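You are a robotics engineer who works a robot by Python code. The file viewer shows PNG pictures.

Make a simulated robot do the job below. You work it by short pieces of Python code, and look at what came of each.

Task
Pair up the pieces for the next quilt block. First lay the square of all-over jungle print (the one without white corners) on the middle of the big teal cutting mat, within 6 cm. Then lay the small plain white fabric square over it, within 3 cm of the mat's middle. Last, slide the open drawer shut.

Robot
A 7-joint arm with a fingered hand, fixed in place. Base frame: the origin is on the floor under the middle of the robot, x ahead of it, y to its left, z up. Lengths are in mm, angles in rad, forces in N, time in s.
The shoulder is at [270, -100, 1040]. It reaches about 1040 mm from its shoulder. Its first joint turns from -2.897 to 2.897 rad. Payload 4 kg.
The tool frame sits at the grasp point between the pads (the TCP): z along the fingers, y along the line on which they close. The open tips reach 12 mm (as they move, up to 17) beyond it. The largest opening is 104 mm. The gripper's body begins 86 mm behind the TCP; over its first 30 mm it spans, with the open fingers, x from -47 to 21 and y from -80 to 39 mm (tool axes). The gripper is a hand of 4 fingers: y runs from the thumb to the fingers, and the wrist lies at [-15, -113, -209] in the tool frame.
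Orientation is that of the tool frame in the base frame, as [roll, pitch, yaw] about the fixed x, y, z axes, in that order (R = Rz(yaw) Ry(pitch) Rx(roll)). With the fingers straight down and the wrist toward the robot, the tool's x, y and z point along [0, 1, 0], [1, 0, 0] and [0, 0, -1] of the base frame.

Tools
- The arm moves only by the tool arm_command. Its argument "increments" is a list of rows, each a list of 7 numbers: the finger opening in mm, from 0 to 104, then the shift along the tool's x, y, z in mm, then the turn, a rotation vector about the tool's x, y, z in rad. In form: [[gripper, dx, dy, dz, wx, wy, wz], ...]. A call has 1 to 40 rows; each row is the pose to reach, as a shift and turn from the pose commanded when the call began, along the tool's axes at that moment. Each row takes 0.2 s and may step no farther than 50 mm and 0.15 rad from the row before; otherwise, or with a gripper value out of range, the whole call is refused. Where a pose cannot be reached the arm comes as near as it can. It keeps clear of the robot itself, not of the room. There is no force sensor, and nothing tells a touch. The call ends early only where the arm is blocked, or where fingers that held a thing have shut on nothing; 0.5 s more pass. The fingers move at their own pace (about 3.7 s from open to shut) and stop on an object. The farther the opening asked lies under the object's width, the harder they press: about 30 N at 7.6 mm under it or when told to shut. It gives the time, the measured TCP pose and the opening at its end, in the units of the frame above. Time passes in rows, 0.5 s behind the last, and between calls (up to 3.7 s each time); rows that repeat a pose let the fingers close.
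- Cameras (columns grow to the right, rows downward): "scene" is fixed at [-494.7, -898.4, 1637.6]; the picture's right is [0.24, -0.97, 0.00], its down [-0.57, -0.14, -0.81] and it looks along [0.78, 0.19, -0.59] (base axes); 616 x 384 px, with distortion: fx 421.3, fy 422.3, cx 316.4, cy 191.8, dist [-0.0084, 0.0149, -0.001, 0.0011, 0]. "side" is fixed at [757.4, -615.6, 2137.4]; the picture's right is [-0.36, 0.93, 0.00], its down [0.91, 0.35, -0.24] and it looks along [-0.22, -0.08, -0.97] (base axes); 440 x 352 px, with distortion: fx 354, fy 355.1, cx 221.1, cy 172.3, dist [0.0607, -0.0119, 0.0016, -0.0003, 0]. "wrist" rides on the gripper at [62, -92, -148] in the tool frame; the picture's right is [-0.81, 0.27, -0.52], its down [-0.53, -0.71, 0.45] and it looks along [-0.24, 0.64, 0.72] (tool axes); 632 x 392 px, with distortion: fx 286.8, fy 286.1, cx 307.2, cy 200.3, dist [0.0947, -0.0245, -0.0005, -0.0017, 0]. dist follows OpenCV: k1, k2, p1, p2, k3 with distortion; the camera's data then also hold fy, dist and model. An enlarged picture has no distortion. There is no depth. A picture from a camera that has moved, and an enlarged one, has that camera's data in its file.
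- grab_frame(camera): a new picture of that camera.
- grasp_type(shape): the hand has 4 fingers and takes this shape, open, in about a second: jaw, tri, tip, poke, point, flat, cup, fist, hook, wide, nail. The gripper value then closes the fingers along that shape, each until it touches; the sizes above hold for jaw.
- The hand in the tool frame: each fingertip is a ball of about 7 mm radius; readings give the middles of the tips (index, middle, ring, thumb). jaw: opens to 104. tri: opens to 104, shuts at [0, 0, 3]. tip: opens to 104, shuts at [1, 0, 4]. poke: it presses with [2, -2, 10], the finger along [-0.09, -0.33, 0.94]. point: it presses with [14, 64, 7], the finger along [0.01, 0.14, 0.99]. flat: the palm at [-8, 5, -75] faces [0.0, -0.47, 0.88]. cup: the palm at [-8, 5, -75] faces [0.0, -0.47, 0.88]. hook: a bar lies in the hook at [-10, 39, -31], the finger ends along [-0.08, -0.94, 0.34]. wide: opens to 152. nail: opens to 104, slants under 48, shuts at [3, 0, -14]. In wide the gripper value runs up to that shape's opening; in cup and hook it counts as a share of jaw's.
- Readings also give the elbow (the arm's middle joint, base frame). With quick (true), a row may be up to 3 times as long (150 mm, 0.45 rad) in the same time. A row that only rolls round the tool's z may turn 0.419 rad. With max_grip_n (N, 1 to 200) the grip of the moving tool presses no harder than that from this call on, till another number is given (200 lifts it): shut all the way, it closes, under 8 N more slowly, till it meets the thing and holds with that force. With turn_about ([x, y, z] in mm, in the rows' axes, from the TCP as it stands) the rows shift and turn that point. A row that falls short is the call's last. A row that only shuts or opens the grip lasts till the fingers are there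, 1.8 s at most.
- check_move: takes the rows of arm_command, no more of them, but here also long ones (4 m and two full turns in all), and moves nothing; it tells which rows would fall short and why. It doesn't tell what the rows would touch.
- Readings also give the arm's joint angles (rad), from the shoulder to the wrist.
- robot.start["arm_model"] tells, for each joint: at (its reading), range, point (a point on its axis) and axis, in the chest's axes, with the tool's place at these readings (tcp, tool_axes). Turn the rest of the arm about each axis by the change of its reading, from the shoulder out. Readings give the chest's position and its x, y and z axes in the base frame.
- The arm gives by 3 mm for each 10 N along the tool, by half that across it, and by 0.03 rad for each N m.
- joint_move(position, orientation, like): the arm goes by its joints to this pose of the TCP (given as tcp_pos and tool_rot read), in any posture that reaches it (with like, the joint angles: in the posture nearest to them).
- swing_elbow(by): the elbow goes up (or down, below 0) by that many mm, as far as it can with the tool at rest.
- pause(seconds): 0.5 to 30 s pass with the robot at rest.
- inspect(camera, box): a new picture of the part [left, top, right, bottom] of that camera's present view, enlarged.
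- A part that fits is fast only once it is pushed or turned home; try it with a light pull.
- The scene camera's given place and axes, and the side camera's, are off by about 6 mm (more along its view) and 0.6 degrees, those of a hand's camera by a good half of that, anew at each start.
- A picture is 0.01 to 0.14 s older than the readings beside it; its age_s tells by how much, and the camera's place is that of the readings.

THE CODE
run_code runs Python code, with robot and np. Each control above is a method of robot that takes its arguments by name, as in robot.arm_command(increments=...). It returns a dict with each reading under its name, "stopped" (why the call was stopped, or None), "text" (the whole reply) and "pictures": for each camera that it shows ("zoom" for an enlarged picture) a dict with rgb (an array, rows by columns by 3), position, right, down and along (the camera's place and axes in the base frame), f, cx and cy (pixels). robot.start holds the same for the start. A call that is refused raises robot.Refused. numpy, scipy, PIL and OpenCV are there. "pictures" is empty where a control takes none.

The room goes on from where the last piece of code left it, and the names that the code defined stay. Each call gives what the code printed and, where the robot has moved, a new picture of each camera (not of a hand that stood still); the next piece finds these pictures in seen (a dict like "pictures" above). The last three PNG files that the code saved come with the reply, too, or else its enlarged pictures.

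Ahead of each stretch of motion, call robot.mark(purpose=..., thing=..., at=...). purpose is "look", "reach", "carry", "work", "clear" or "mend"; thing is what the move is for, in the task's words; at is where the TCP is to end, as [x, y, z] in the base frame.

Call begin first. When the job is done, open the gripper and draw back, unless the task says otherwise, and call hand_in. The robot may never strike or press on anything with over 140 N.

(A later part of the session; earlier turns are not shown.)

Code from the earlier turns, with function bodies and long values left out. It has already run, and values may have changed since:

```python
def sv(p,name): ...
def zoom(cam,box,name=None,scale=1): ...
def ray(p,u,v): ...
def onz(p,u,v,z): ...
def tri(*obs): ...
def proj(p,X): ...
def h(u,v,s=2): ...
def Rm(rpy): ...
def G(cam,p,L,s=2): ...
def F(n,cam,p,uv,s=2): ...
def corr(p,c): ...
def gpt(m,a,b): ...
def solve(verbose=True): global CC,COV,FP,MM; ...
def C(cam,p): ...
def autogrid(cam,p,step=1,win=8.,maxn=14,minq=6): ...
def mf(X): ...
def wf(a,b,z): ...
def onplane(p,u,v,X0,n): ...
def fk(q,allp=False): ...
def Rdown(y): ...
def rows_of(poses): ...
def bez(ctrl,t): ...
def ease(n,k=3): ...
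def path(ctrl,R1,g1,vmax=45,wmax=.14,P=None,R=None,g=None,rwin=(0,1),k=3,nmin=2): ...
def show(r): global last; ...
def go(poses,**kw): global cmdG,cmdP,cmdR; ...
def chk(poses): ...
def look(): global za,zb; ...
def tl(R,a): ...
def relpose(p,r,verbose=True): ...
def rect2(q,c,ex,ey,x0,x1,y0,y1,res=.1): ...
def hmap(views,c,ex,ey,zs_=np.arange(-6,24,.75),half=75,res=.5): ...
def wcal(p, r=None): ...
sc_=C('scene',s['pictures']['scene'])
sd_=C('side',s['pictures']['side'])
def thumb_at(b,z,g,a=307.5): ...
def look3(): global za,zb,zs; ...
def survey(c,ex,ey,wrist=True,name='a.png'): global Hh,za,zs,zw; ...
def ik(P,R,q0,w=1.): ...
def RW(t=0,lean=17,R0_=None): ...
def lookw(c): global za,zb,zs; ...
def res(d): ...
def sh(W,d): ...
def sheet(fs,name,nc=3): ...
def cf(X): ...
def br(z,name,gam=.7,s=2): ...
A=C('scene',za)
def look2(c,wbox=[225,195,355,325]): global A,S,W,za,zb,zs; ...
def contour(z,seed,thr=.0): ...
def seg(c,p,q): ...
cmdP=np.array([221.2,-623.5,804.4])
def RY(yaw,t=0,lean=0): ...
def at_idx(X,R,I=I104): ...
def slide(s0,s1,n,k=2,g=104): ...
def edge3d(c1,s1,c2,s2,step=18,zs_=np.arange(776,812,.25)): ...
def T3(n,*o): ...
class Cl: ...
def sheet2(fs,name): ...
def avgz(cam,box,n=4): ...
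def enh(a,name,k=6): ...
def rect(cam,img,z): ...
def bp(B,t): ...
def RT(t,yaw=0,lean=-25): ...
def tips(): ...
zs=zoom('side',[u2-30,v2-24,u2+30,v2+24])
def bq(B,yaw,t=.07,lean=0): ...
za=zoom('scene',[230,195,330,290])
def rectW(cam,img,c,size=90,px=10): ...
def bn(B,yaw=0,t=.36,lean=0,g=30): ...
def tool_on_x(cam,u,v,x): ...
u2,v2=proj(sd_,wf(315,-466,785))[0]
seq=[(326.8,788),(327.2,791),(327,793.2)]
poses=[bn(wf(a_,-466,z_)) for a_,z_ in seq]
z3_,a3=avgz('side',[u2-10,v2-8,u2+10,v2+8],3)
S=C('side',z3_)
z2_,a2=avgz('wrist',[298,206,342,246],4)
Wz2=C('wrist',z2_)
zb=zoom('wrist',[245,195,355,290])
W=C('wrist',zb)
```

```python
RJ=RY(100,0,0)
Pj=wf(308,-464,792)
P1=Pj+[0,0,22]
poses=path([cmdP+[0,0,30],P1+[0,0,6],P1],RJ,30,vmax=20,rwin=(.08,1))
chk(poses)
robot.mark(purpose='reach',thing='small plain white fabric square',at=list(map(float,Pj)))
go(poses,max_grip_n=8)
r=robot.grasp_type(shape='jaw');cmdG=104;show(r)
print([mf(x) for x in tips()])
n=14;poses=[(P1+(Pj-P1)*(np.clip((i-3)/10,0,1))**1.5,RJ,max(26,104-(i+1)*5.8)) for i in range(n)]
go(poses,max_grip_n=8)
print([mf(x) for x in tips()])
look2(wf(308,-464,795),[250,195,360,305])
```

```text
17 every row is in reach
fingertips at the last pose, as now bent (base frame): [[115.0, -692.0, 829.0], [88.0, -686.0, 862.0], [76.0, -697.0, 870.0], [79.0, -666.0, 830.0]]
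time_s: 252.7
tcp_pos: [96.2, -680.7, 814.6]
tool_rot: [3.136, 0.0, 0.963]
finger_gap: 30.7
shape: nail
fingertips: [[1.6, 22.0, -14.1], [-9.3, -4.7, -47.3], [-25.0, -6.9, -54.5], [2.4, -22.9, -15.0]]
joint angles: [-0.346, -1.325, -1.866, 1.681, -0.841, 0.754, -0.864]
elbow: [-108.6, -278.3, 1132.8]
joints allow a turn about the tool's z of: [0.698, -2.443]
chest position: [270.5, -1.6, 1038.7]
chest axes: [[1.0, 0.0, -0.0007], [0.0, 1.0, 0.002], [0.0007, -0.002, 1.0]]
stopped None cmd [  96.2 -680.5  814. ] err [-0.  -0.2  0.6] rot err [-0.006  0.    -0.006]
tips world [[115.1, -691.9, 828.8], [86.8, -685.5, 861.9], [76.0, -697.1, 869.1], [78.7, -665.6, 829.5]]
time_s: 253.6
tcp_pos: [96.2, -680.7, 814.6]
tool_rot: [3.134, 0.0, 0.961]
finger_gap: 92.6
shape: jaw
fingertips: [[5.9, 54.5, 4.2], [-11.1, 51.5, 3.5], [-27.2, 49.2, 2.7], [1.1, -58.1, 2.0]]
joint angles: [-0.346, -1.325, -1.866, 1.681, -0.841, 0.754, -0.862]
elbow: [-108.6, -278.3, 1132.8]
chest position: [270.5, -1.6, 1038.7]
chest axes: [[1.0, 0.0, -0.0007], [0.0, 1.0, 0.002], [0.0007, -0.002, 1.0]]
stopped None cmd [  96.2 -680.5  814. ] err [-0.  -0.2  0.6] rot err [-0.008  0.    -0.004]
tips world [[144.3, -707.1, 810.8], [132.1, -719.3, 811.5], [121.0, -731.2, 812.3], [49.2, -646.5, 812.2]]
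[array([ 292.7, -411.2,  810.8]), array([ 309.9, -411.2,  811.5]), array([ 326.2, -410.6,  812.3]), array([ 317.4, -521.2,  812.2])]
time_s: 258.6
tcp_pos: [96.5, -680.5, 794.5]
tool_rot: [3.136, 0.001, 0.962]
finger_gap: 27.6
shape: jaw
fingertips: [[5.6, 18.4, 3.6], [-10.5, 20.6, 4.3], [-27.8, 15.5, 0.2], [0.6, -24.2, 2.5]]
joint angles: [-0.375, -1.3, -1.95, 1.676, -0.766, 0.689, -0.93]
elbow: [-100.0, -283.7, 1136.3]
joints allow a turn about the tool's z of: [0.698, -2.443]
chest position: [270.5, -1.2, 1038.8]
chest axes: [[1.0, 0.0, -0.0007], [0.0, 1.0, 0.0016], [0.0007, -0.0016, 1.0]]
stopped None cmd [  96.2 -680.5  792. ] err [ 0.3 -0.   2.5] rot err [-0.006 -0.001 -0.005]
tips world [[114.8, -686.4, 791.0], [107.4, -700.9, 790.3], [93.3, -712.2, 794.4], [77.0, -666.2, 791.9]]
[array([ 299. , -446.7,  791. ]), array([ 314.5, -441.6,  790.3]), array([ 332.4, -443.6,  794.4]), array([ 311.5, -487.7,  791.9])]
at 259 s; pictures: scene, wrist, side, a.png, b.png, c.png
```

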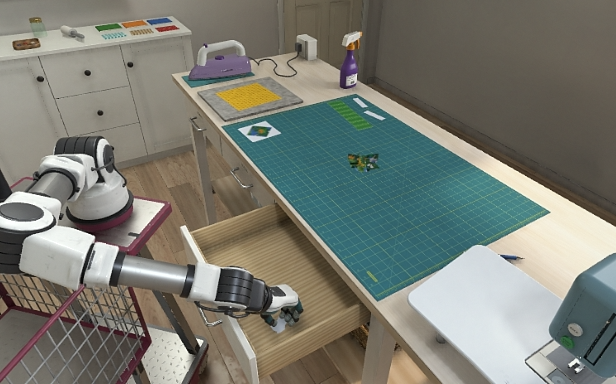

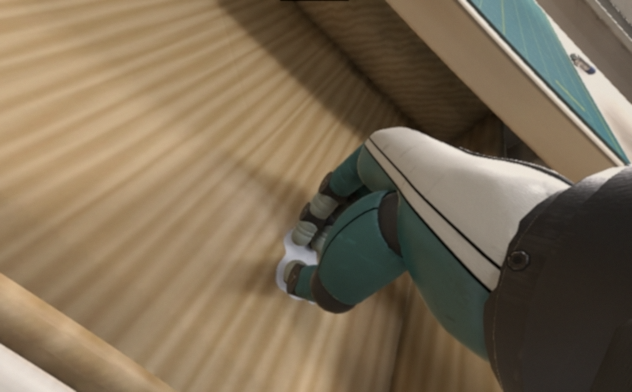

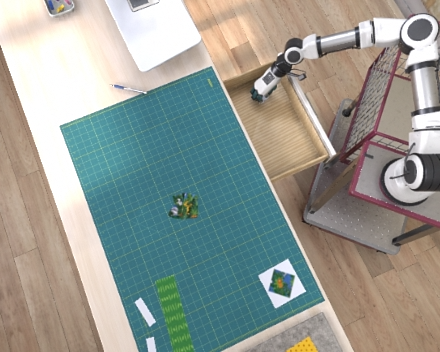

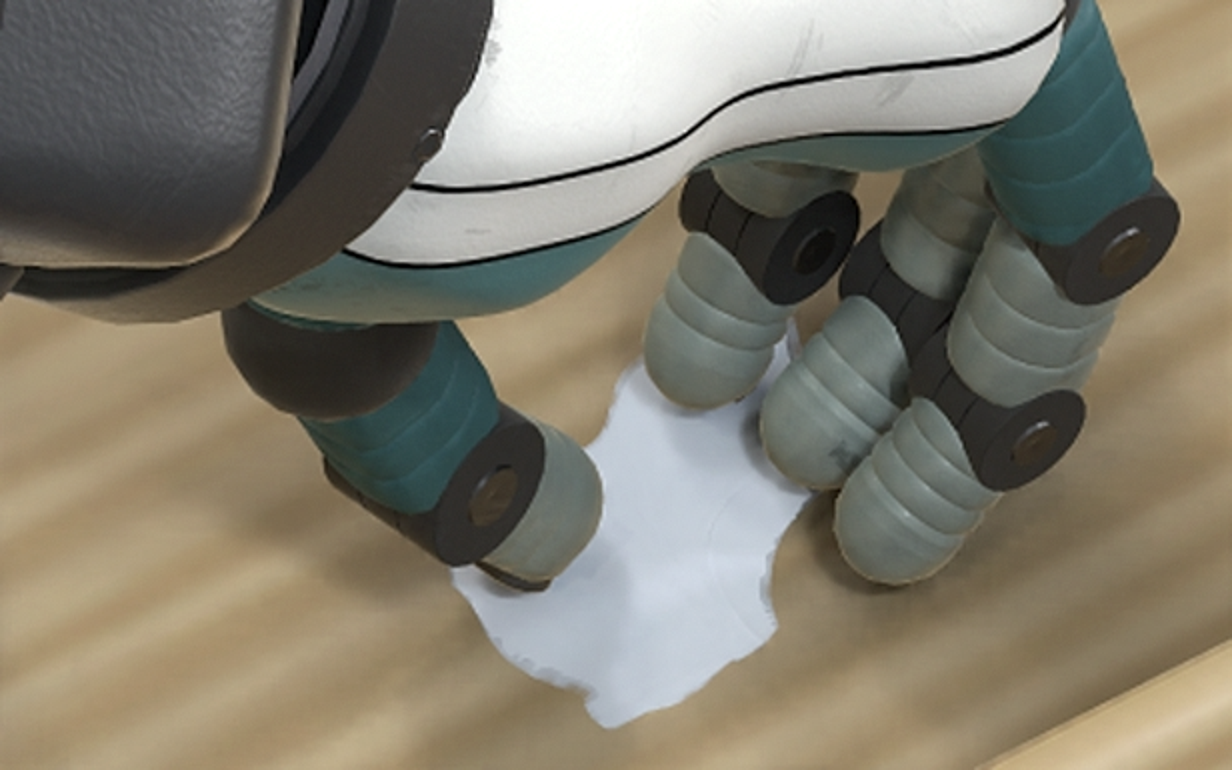

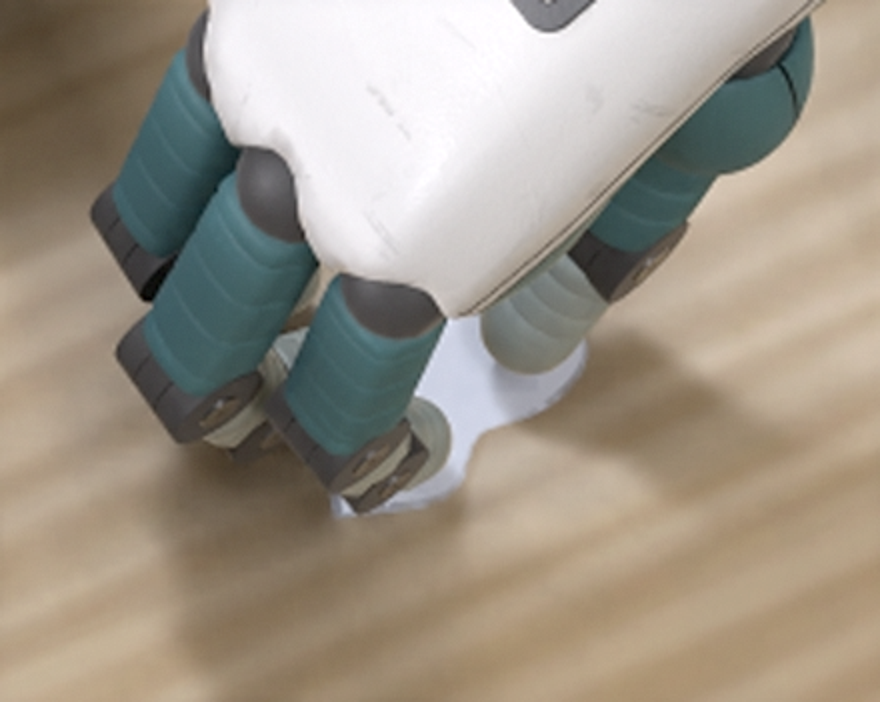

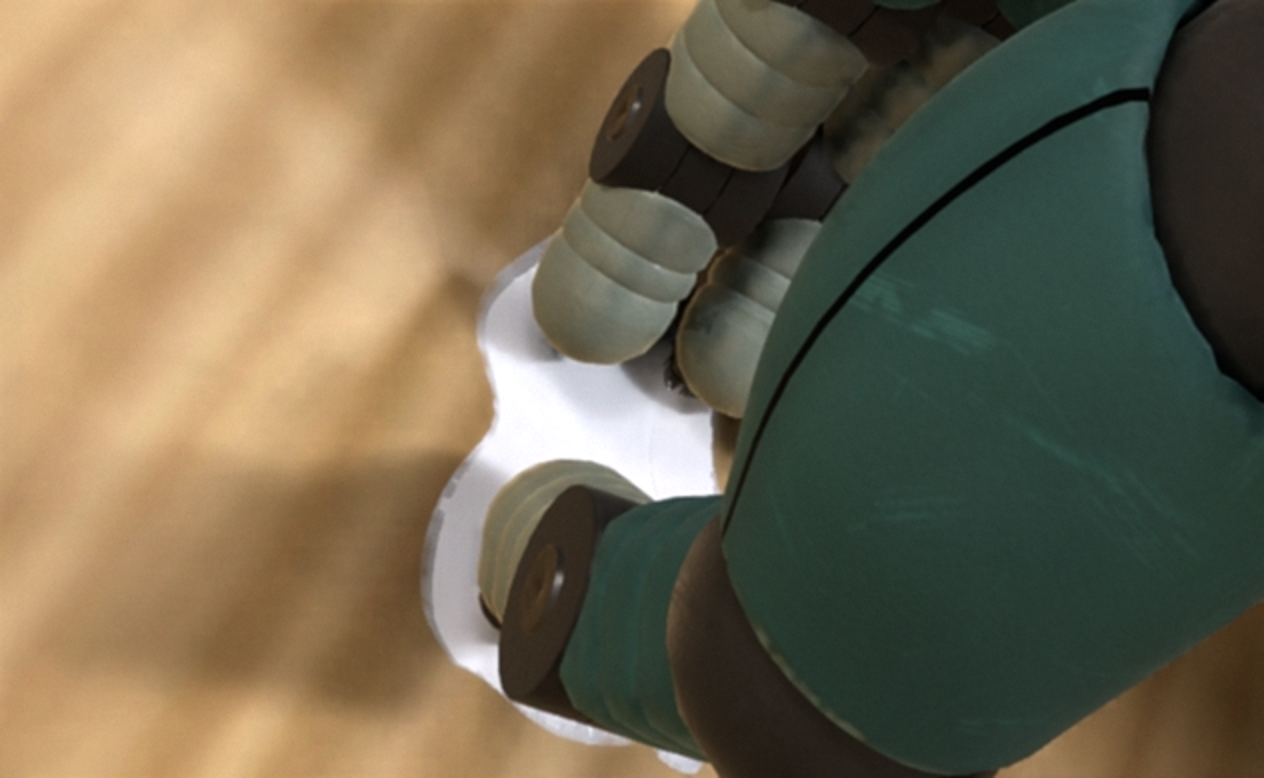

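```python
RJ2=RY(100,-.015,0)
poses=[(Pj+[0,0,-3],RJ2,26),(Pj+[0,0,-5],RJ2,20),(Pj+[0,0,-5],RJ2,0)]
robot.mark(purpose='reach',thing='small plain white fabric square',at=list(map(float,poses[-1][0])))
go(poses,max_grip_n=30)
print([mf(x) for x in tips()])
look2(wf(312,-464,792),[255,200,355,295])
```

```text
time_s: 259.8
tcp_pos: [96.2, -682.0, 794.4]
tool_rot: [3.14, 0.0, 0.959]
finger_gap: 26.8
shape: jaw
fingertips: [[5.1, 21.4, 4.2], [-12.0, 21.6, 4.8], [-27.1, 19.5, -0.2], [-1.2, -22.7, 2.9]]
joint angles: [-0.375, -1.299, -1.95, 1.677, -0.766, 0.688, -0.927]
elbow: [-100.9, -283.7, 1139.5]
joints allow a turn about the tool's z of: [0.698, -2.443]
chest position: [270.6, -1.5, 1038.7]
chest axes: [[1.0, 0.0, -0.0007], [0.0, 1.0, 0.0019], [0.0007, -0.0019, 1.0]]
stopped in row 1: the held thing left the tool; the commanded pose is now the measured one
stopped stopped in row 1: the held thing left the tool; the commanded pose is now the measured one cmd [  96.2 -680.5  787. ] err [-0.  -1.5  7.4] rot err [ 0.013  0.    -0.002]
tips world [[116.7, -690.1, 790.2], [107.0, -704.2, 789.6], [96.6, -715.4, 794.6], [76.9, -669.9, 791.5]]
[array([ 300.3, -442.8,  790.2]), array([ 317.1, -439.5,  789.6]), array([ 332.3, -439. ,  794.6]), array([ 314.3, -485.1,  791.5])]
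at 260 s; pictures: scene, wrist, side, a.png, b.png, c.png
```

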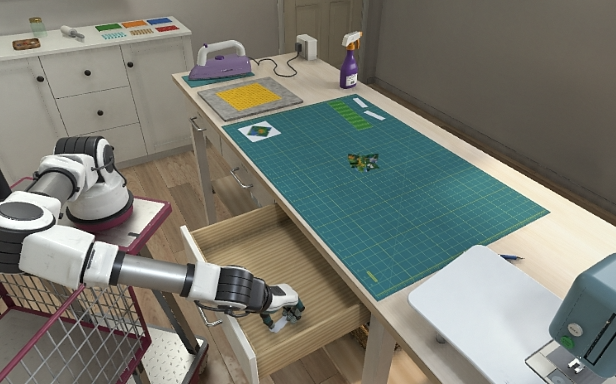

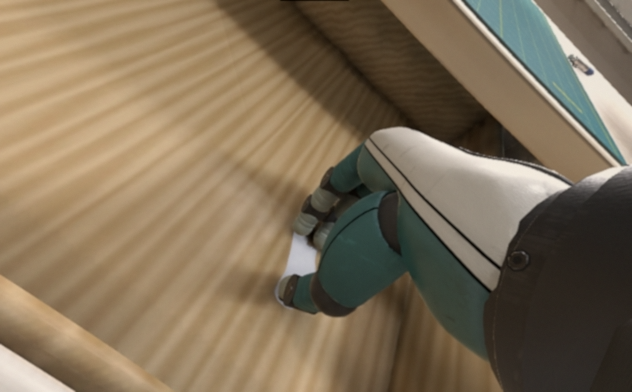

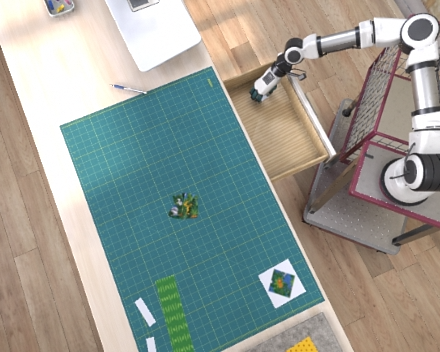

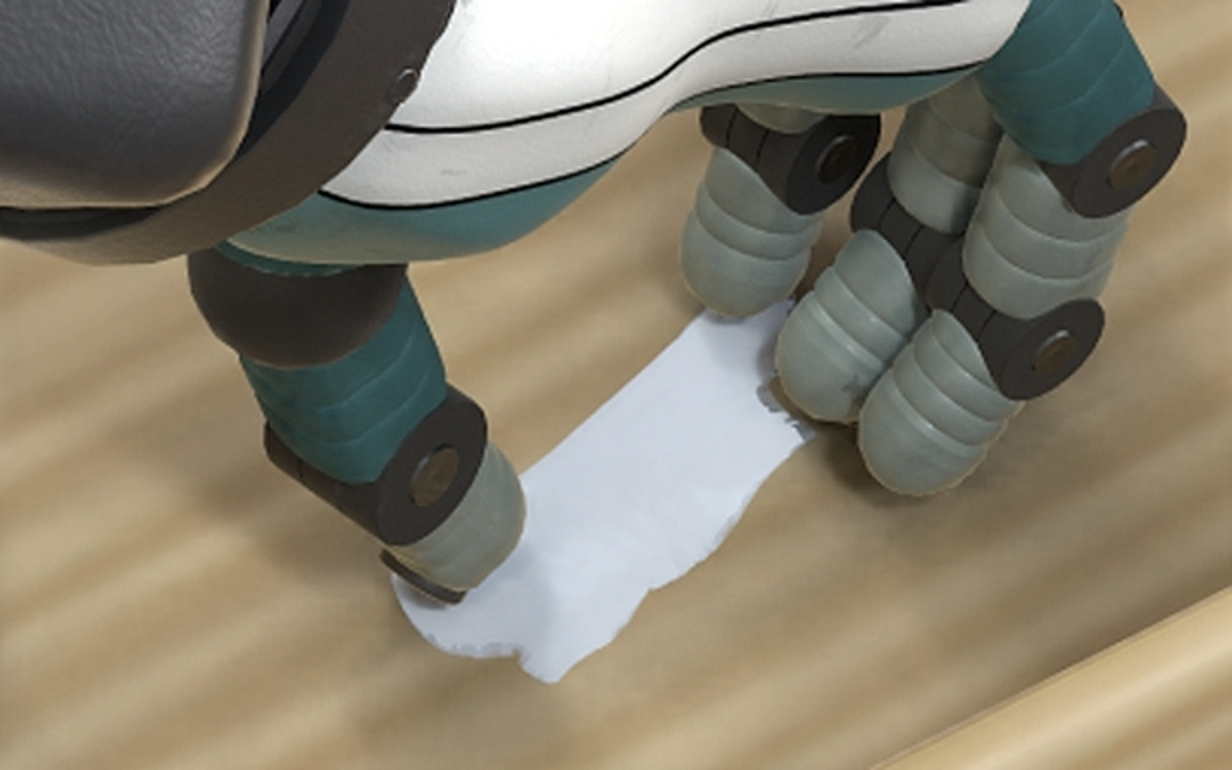

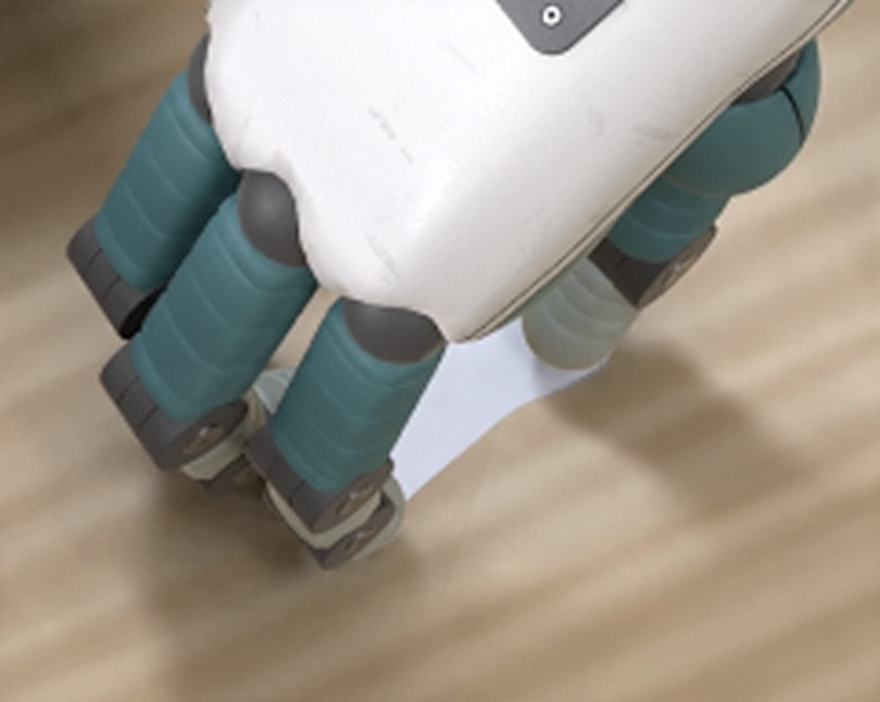

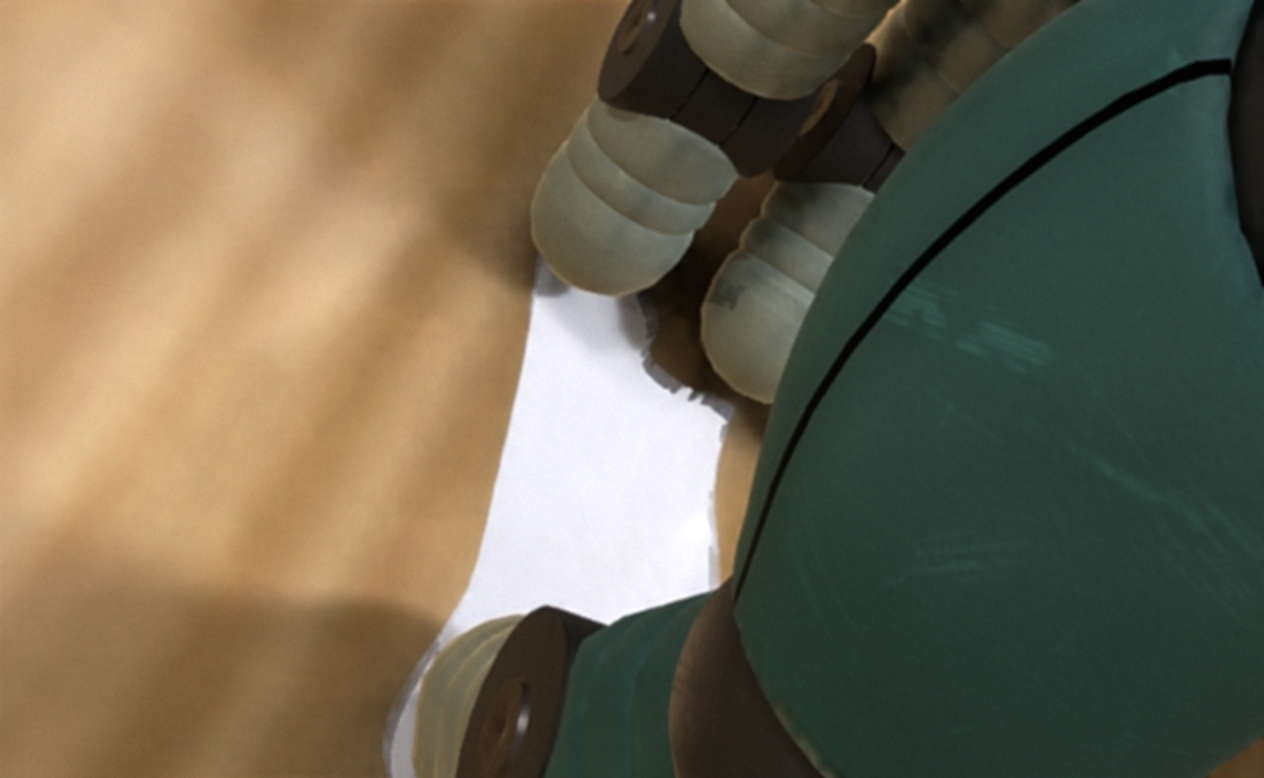

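```python
cmdP=np.array(last['tcp_pos']);cmdR=Rm(last['tool_rot']);cmdG=26
r=robot.grab_frame(camera='scene');print(r['text'])
c=wf(312,-464,783);u,v=proj(sc_,c)[0]
z_,a_=avgz('scene',[u-17,v-11,u+17,v+11],6);enh(a_,'a.png',6);Az=C('scene',z_);br(z_,'b.png',1.0)
z2_,a2=avgz('wrist',[265,220,345,315],4);enh(a2,'c.png',5);Wz2=C('wrist',z2_)
r=robot.grab_frame(camera='scene');print(r['text'])
```

```text
taken
taken
at 260 s; pictures: a.png, b.png, c.png
```

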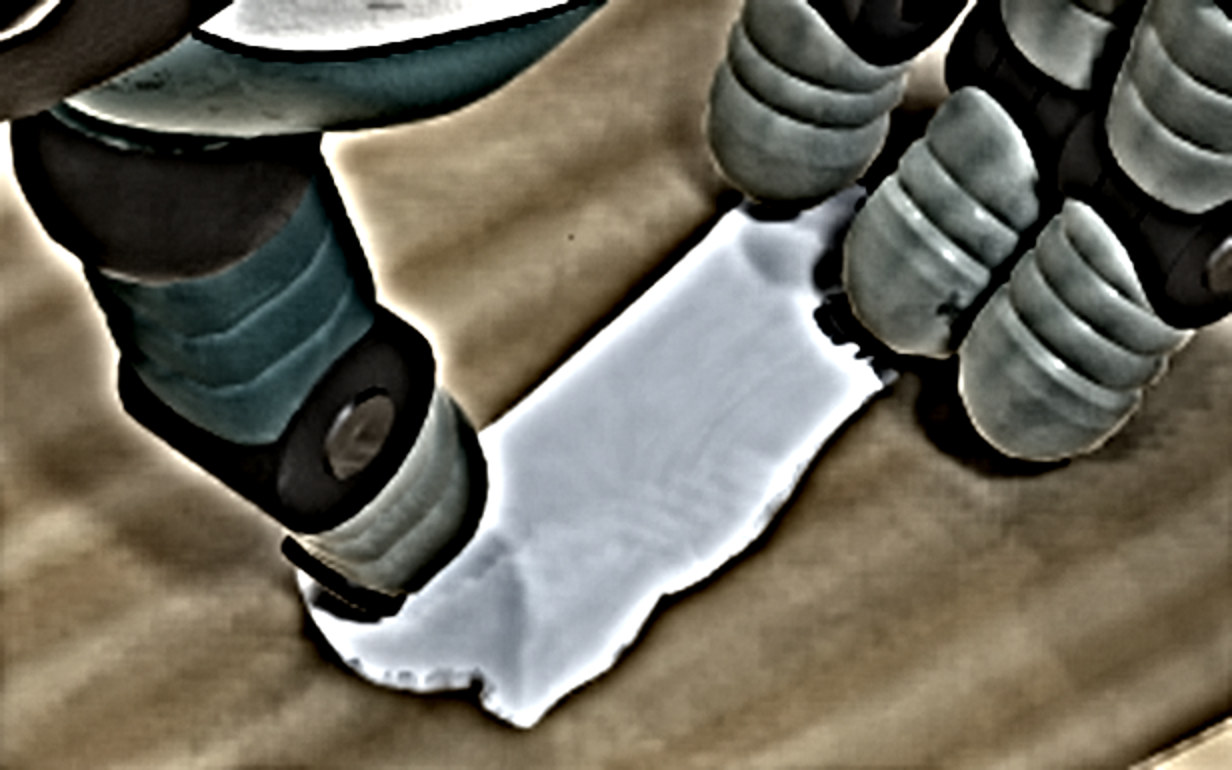

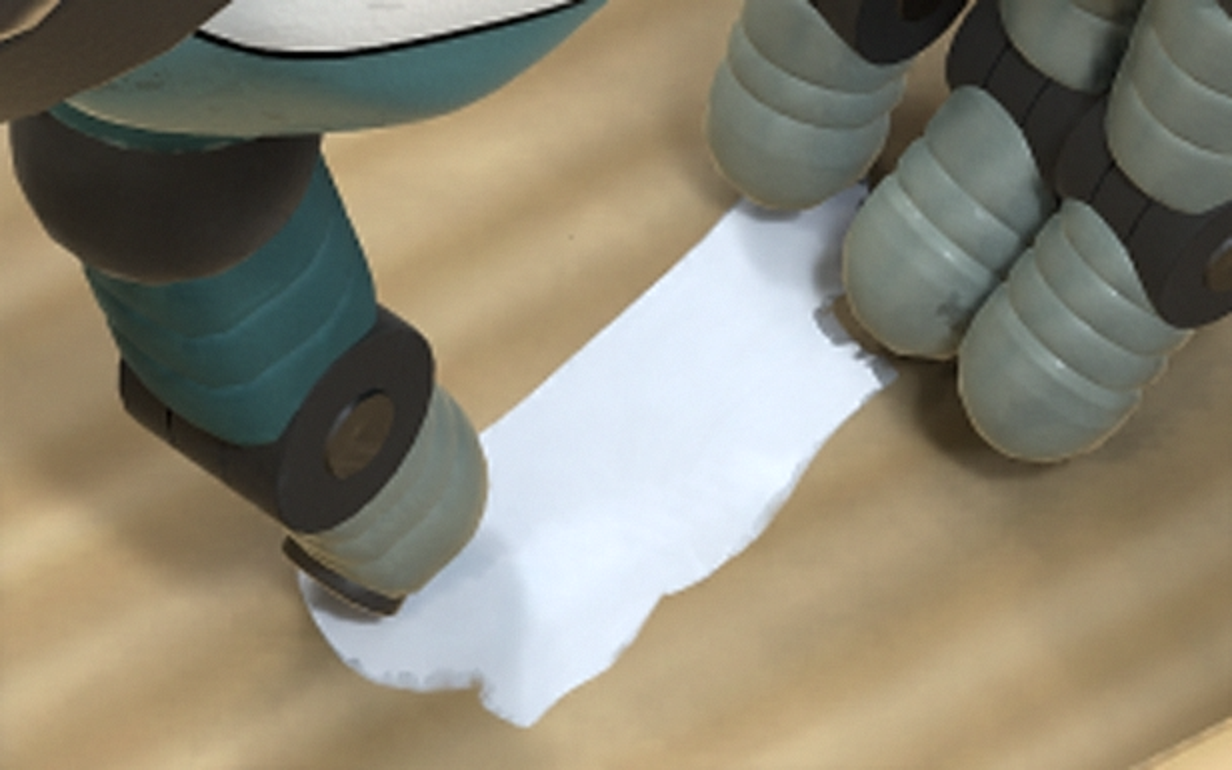

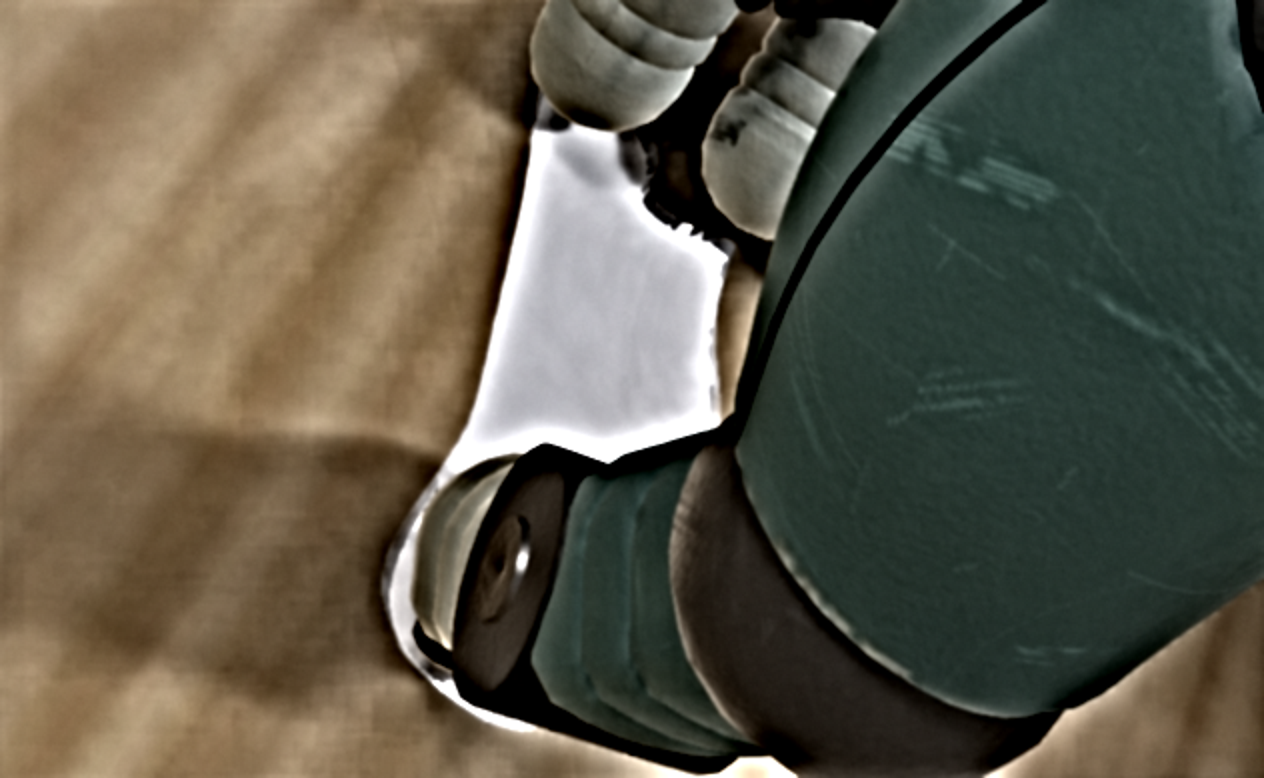

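```python
Pk=wf(308.5,-463,788.5)
poses=[(Pk,RJ2,0)]
robot.mark(purpose='reach',thing='small plain white fabric square',at=list(map(float,Pk)))
def go2(poses,**kw):
    global cmdP,cmdR
    r=go(poses,**kw)
    if r['stopped'] and 'measured' in r['stopped']:
        cmdP=np.array(r['tcp_pos']);cmdR=Rm(r['tool_rot'])
    print([mf(x) for x in tips()]);return r
go2(poses,max_grip_n=30)
look2(wf(312,-464,792),[255,200,355,295])
```

```text
time_s: 260.6
tcp_pos: [96.0, -681.3, 793.5]
tool_rot: [3.138, 0.0, 0.959]
finger_gap: 25.8
shape: jaw
fingertips: [[4.4, 20.6, 3.9], [-12.3, 19.7, 4.1], [-27.1, 19.5, -0.2], [0.3, -23.5, 3.7]]
joint angles: [-0.382, -1.286, -1.967, 1.674, -0.737, 0.677, -0.949]
elbow: [-96.6, -287.0, 1146.2]
joints allow a turn about the tool's z of: [0.698, -2.443]
chest position: [270.7, -2.0, 1038.9]
chest axes: [[1.0, 0.0, -0.0006], [0.0, 1.0, 0.0012], [0.0006, -0.0012, 1.0]]
stopped None cmd [  96.6 -681.5  788.5] err [-0.6  0.2  5. ] rot err [ 0.011  0.    -0.002]
tips world [[115.4, -689.5, 789.7], [105.1, -702.7, 789.5], [96.4, -714.7, 793.8], [76.9, -667.6, 789.7]]
[array([ 300.8, -444. ,  789.7]), array([ 317.4, -442. ,  789.5]), array([ 332. , -439.6,  793.8]), array([ 312.6, -486.7,  789.7])]
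at 261 s; pictures: scene, wrist, side, a.png, b.png, c.png
```

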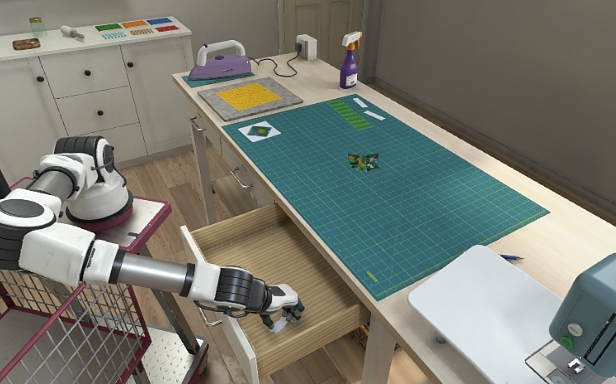

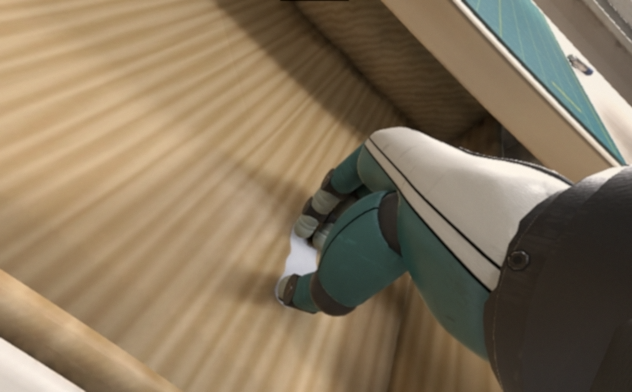

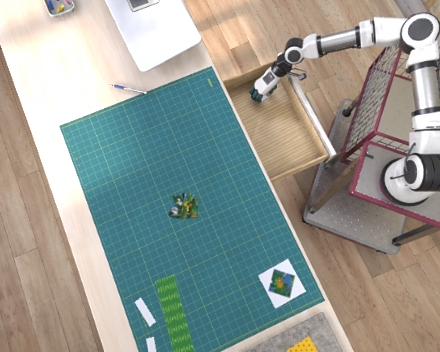

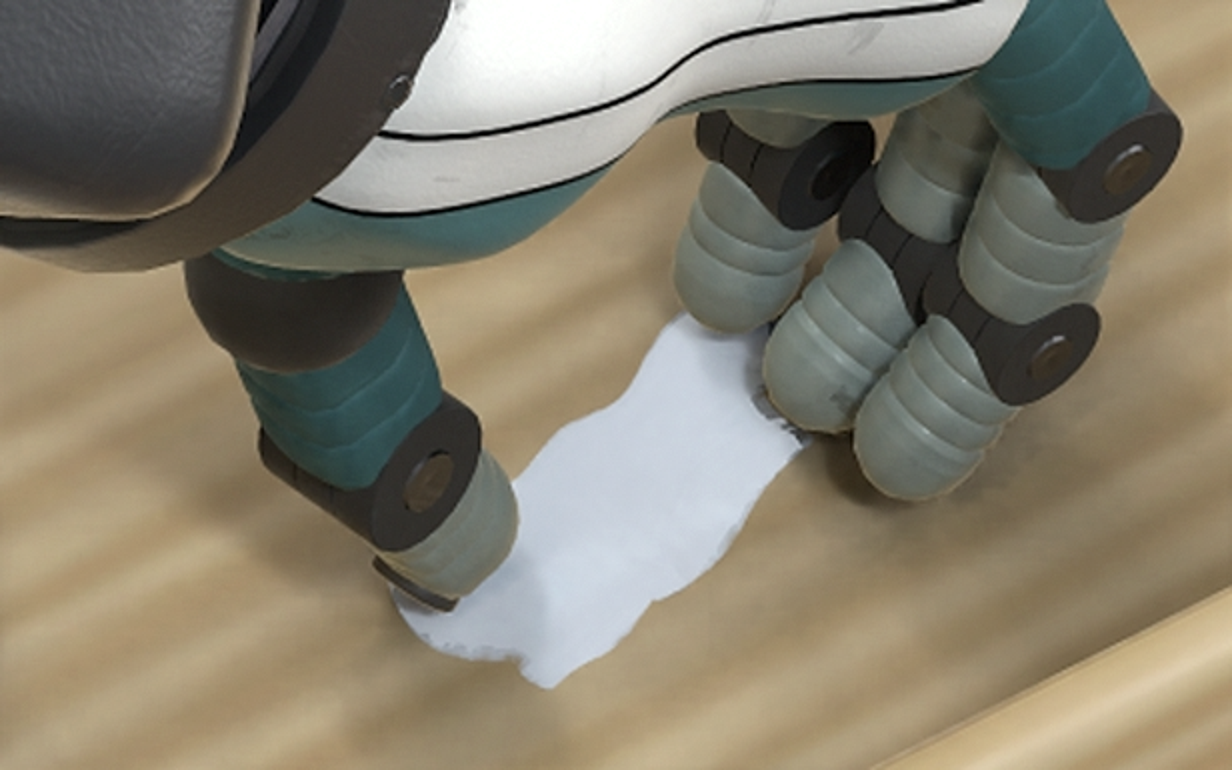

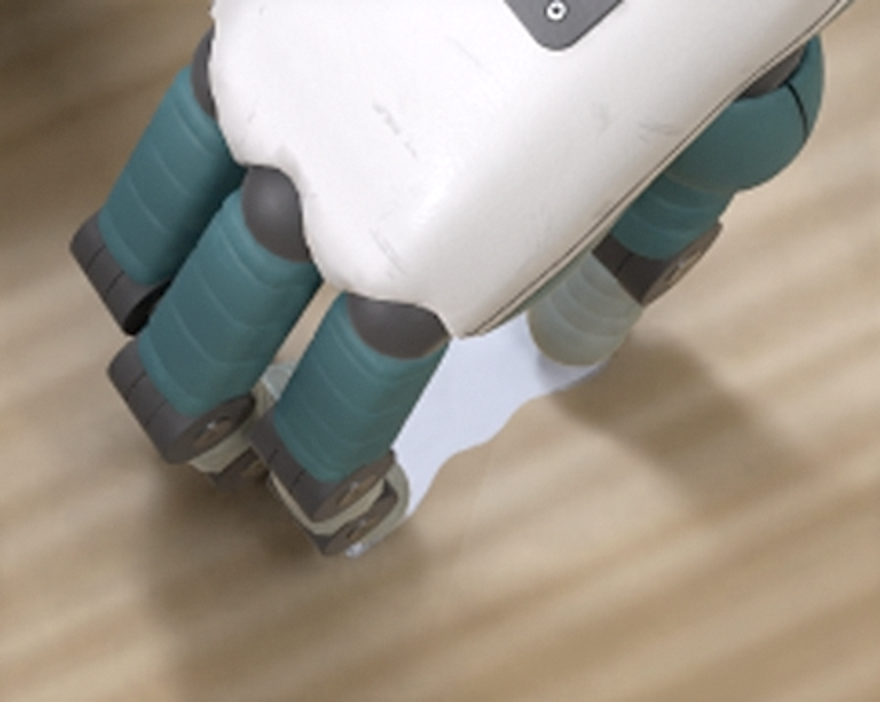

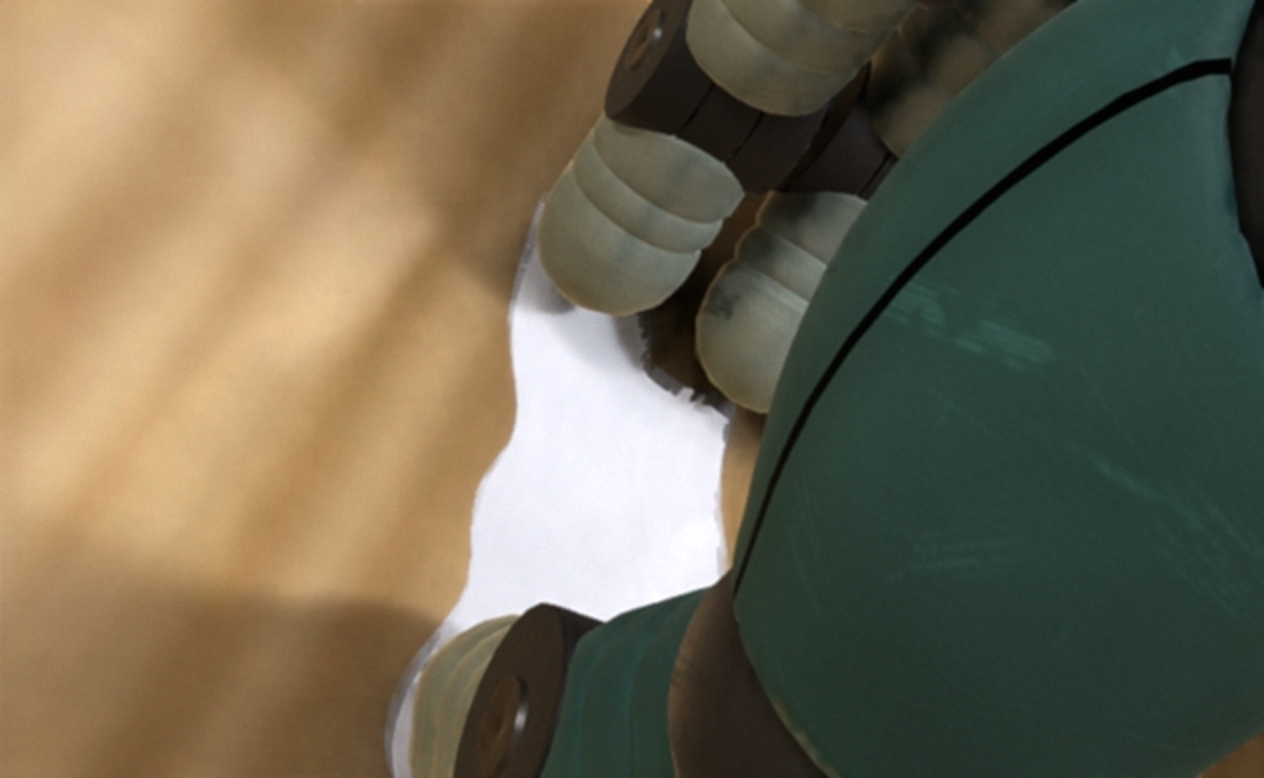

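```python
sa=np.array([(518,478),(538,453),(555,432),(570,421),(590,413),(612,404),(630,385),(650,352),(675,322)],float)
ss=np.array([(560,388),(528,403),(505,422),(490,437),(470,448),(450,457),(437,472),(415,505)],float)
def dens(s): 
    L=np.r_[0,np.cumsum(np.linalg.norm(np.diff(s,axis=0),axis=1))];t=np.arange(0,L[-1]);return np.c_[np.interp(t,L,s[:,0]),np.interp(t,L,s[:,1])]
try:
    ca=contour(za,(600,500),.95);cs=contour(zs,(470,400),.95)
    edge3d(A,seg(ca,sa[0],sa[-1]),S,seg(cs,ss[0],ss[-1]),14)
except Exception as e: print(e)
print()
edge3d(A,dens(sa),S,dens(ss),20)
```

```text
[ 306.8 -475.6  781.8] 0.6
[ 305.9 -473.6  781.8] 0.2
[ 304.7 -471.6  781.5] 0.6
[ 304.  -469.7  781.8] 0.7
[ 303.5 -467.7  781.8] 0.1
[ 303.6 -466.   781.8] 0.5
[ 303.5 -464.3  781.8] 0.6
[ 303.6 -462.6  781.8] 0.5
[ 302.8 -460.5  781.5] 0.2
[ 301.9 -458.8  781.8] 0.4
[ 300.5 -457.2  781.5] 0.2
[ 299.4 -455.7  781.8] 0.5
[ 298.1 -453.9  781.5] 0.6
[ 298.1 -452.5  783. ] 7.0

[ 306.4 -475.4  781. ] 0.6
[ 305.7 -473.5  781.5] 0.4
[ 304.9 -471.6  782. ] 0.6
[ 304.  -469.5  782.2] 0.6
[ 303.4 -467.2  782. ] 0.8
[ 303.4 -465.   781.8] 0.4
[ 303.4 -462.7  781.5] 0.5
[ 302.6 -460.5  781.5] 0.2
[ 301.4 -458.4  781.5] 0.0
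[ 300.1 -456.5  781.8] 0.5
[ 298.7 -454.3  781.5] 0.4
[ 298.5 -452.5  782.8] 7.6
at 261 s; pictures: none, as the robot has not moved
```

```python
poses=[(Pk+[0,0,z_],RJ2,0) for z_ in (.3,.6,.9,1.2,1.4,1.5)]
go2(poses,max_grip_n=30)
look2(wf(312,-464,792),[255,200,355,295])
```

```text
time_s: 262.1
tcp_pos: [95.4, -680.9, 793.7]
tool_rot: [3.134, -0.003, 0.959]
finger_gap: 24.2
shape: jaw
fingertips: [[6.6, 20.7, 4.1], [-10.4, 19.7, 3.5], [-27.1, 19.5, -0.2], [0.1, -20.9, 3.4]]
joint angles: [-0.38, -1.286, -1.967, 1.672, -0.735, 0.679, -0.953]
elbow: [-96.6, -287.0, 1146.2]
joints allow a turn about the tool's z of: [0.698, -2.443]
chest position: [270.6, -2.1, 1038.9]
chest axes: [[1.0, 0.0, -0.0006], [0.0, 1.0, 0.0014], [0.0006, -0.0014, 1.0]]
stopped None cmd [  96.6 -681.5  790. ] err [-1.2  0.6  3.7] rot err [ 0.007  0.003 -0.002]
tips world [[116.2, -687.4, 789.8], [105.6, -700.7, 790.3], [95.8, -714.3, 794.0], [78.4, -668.8, 790.1]]
[array([ 298.7, -445. ,  789.8]), array([ 315.6, -443. ,  790.3]), array([ 332.1, -440.3,  794. ]), array([ 312.4, -484.8,  790.1])]
at 262 s; pictures: scene, wrist, side, a.png, b.png, c.png
```

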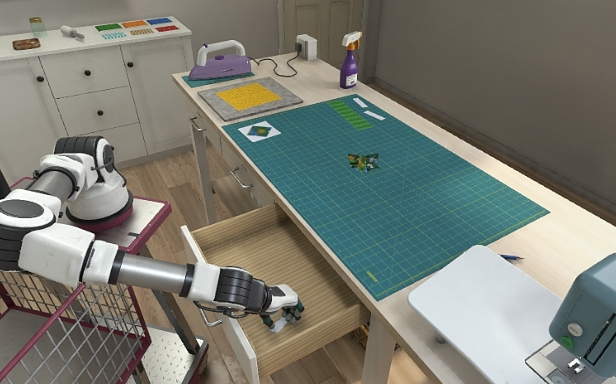

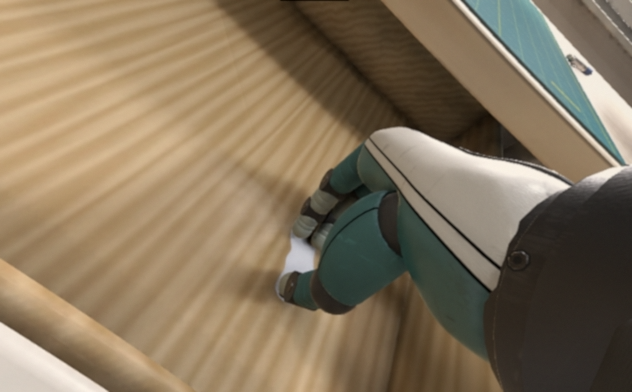

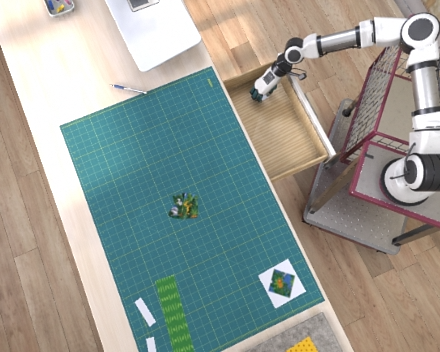

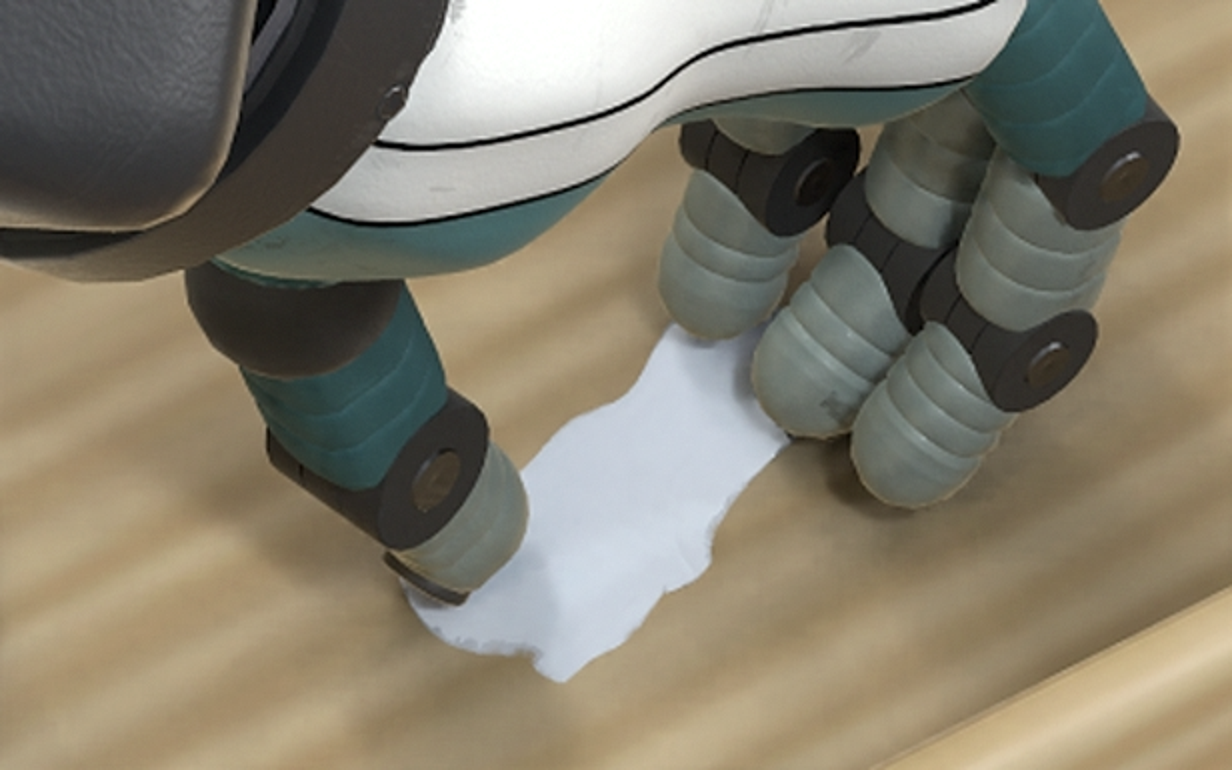

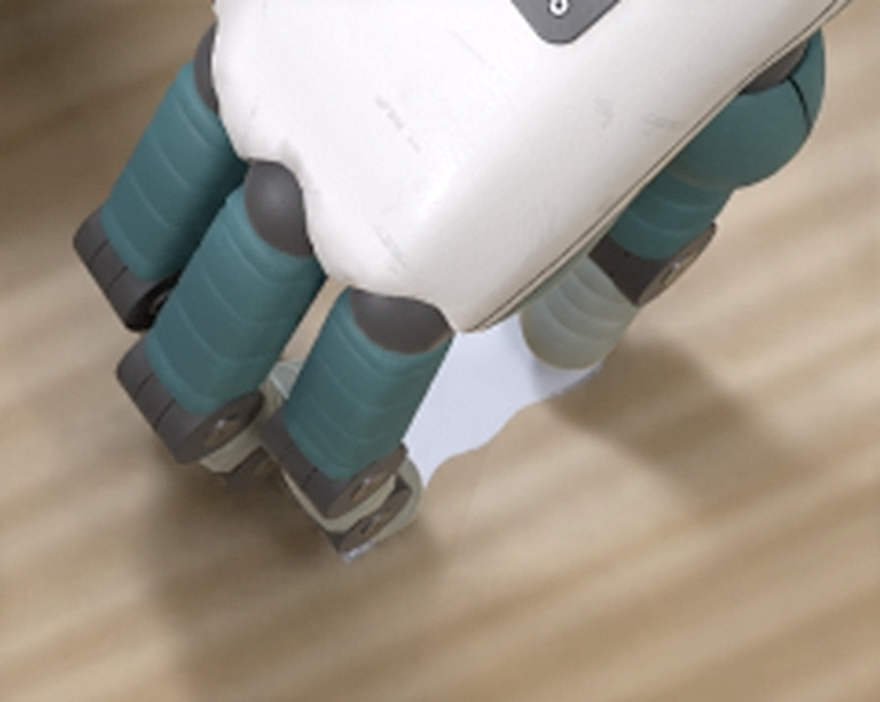

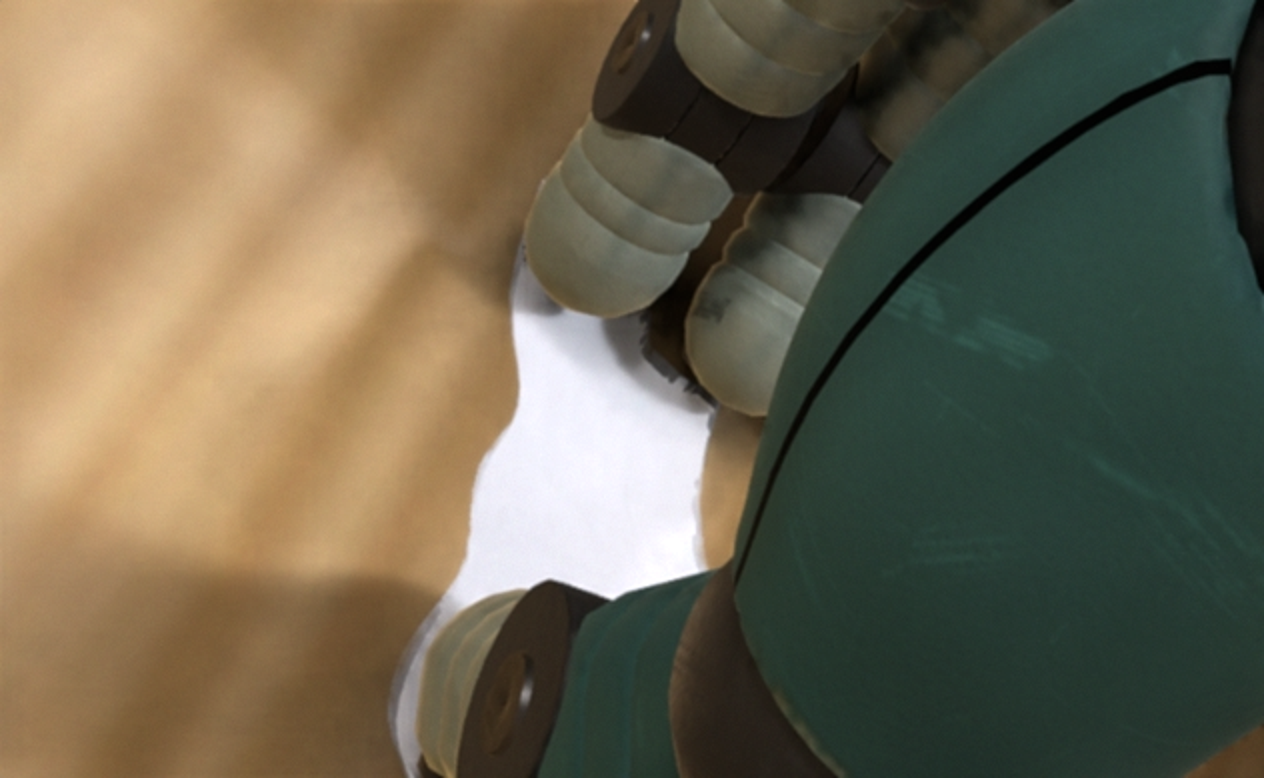

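```python
ps=[(cmdP+[0,0,25],cmdR,26),bq(wf(312,-466,800),110),bq(wf(312,-466,787),110),bq(wf(215,-505,787),150),bq(wf(115,-550,787),192,.09,-5),bq(wf(180,-553,780),192,.1,-5),bq(wf(250,-553,815),192,.1,-30)]
r=chk(ps)
r=chk(ps[:5])
for P,R,g in ps[-3:]:
    print([mf(P+R@np.array(q,float)) for q in ((62,-92,-148),(-15,-113,-209),(0,-60,2),(24,-25,-70),(14,30,-68))])
print(cmdP,cmdG)
```

```text
7 every row is in reach
fingertips at the last pose, as now bent (base frame): [[50.0, -604.0, 820.0], [62.0, -613.0, 811.0], [75.0, -622.0, 807.0], [32.0, -641.0, 822.0]]
5 every row is in reach
fingertips at the last pose, as now bent (base frame): [[147.0, -511.0, 789.0], [161.0, -520.0, 788.0], [175.0, -529.0, 790.0], [130.0, -549.0, 793.0]]
[array([ 257. , -569.2,  955.1]), array([ 255.7, -485.7, 1010.8]), array([ 229.4, -525.3,  798. ]), array([ 192.4, -551.2,  868.4]), array([ 137.1, -553. ,  860.6])]
[array([ 320.4, -572.6,  949.5]), array([ 318.5, -489.1, 1005.3]), array([ 294.2, -528.4,  792.2]), array([ 256.6, -554.4,  862.2]), array([ 201.3, -556.1,  853.8])]
[array([ 375.2, -504.1,  990.3]), array([ 374.1, -405. , 1006.7]), array([ 364.2, -528.2,  827. ]), array([ 319.7, -522.1,  897.5]), array([ 265.3, -525.8,  885.3])]
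[  96.563 -681.538  790.   ] 0
at 262 s; pictures: scene, wrist, side
```

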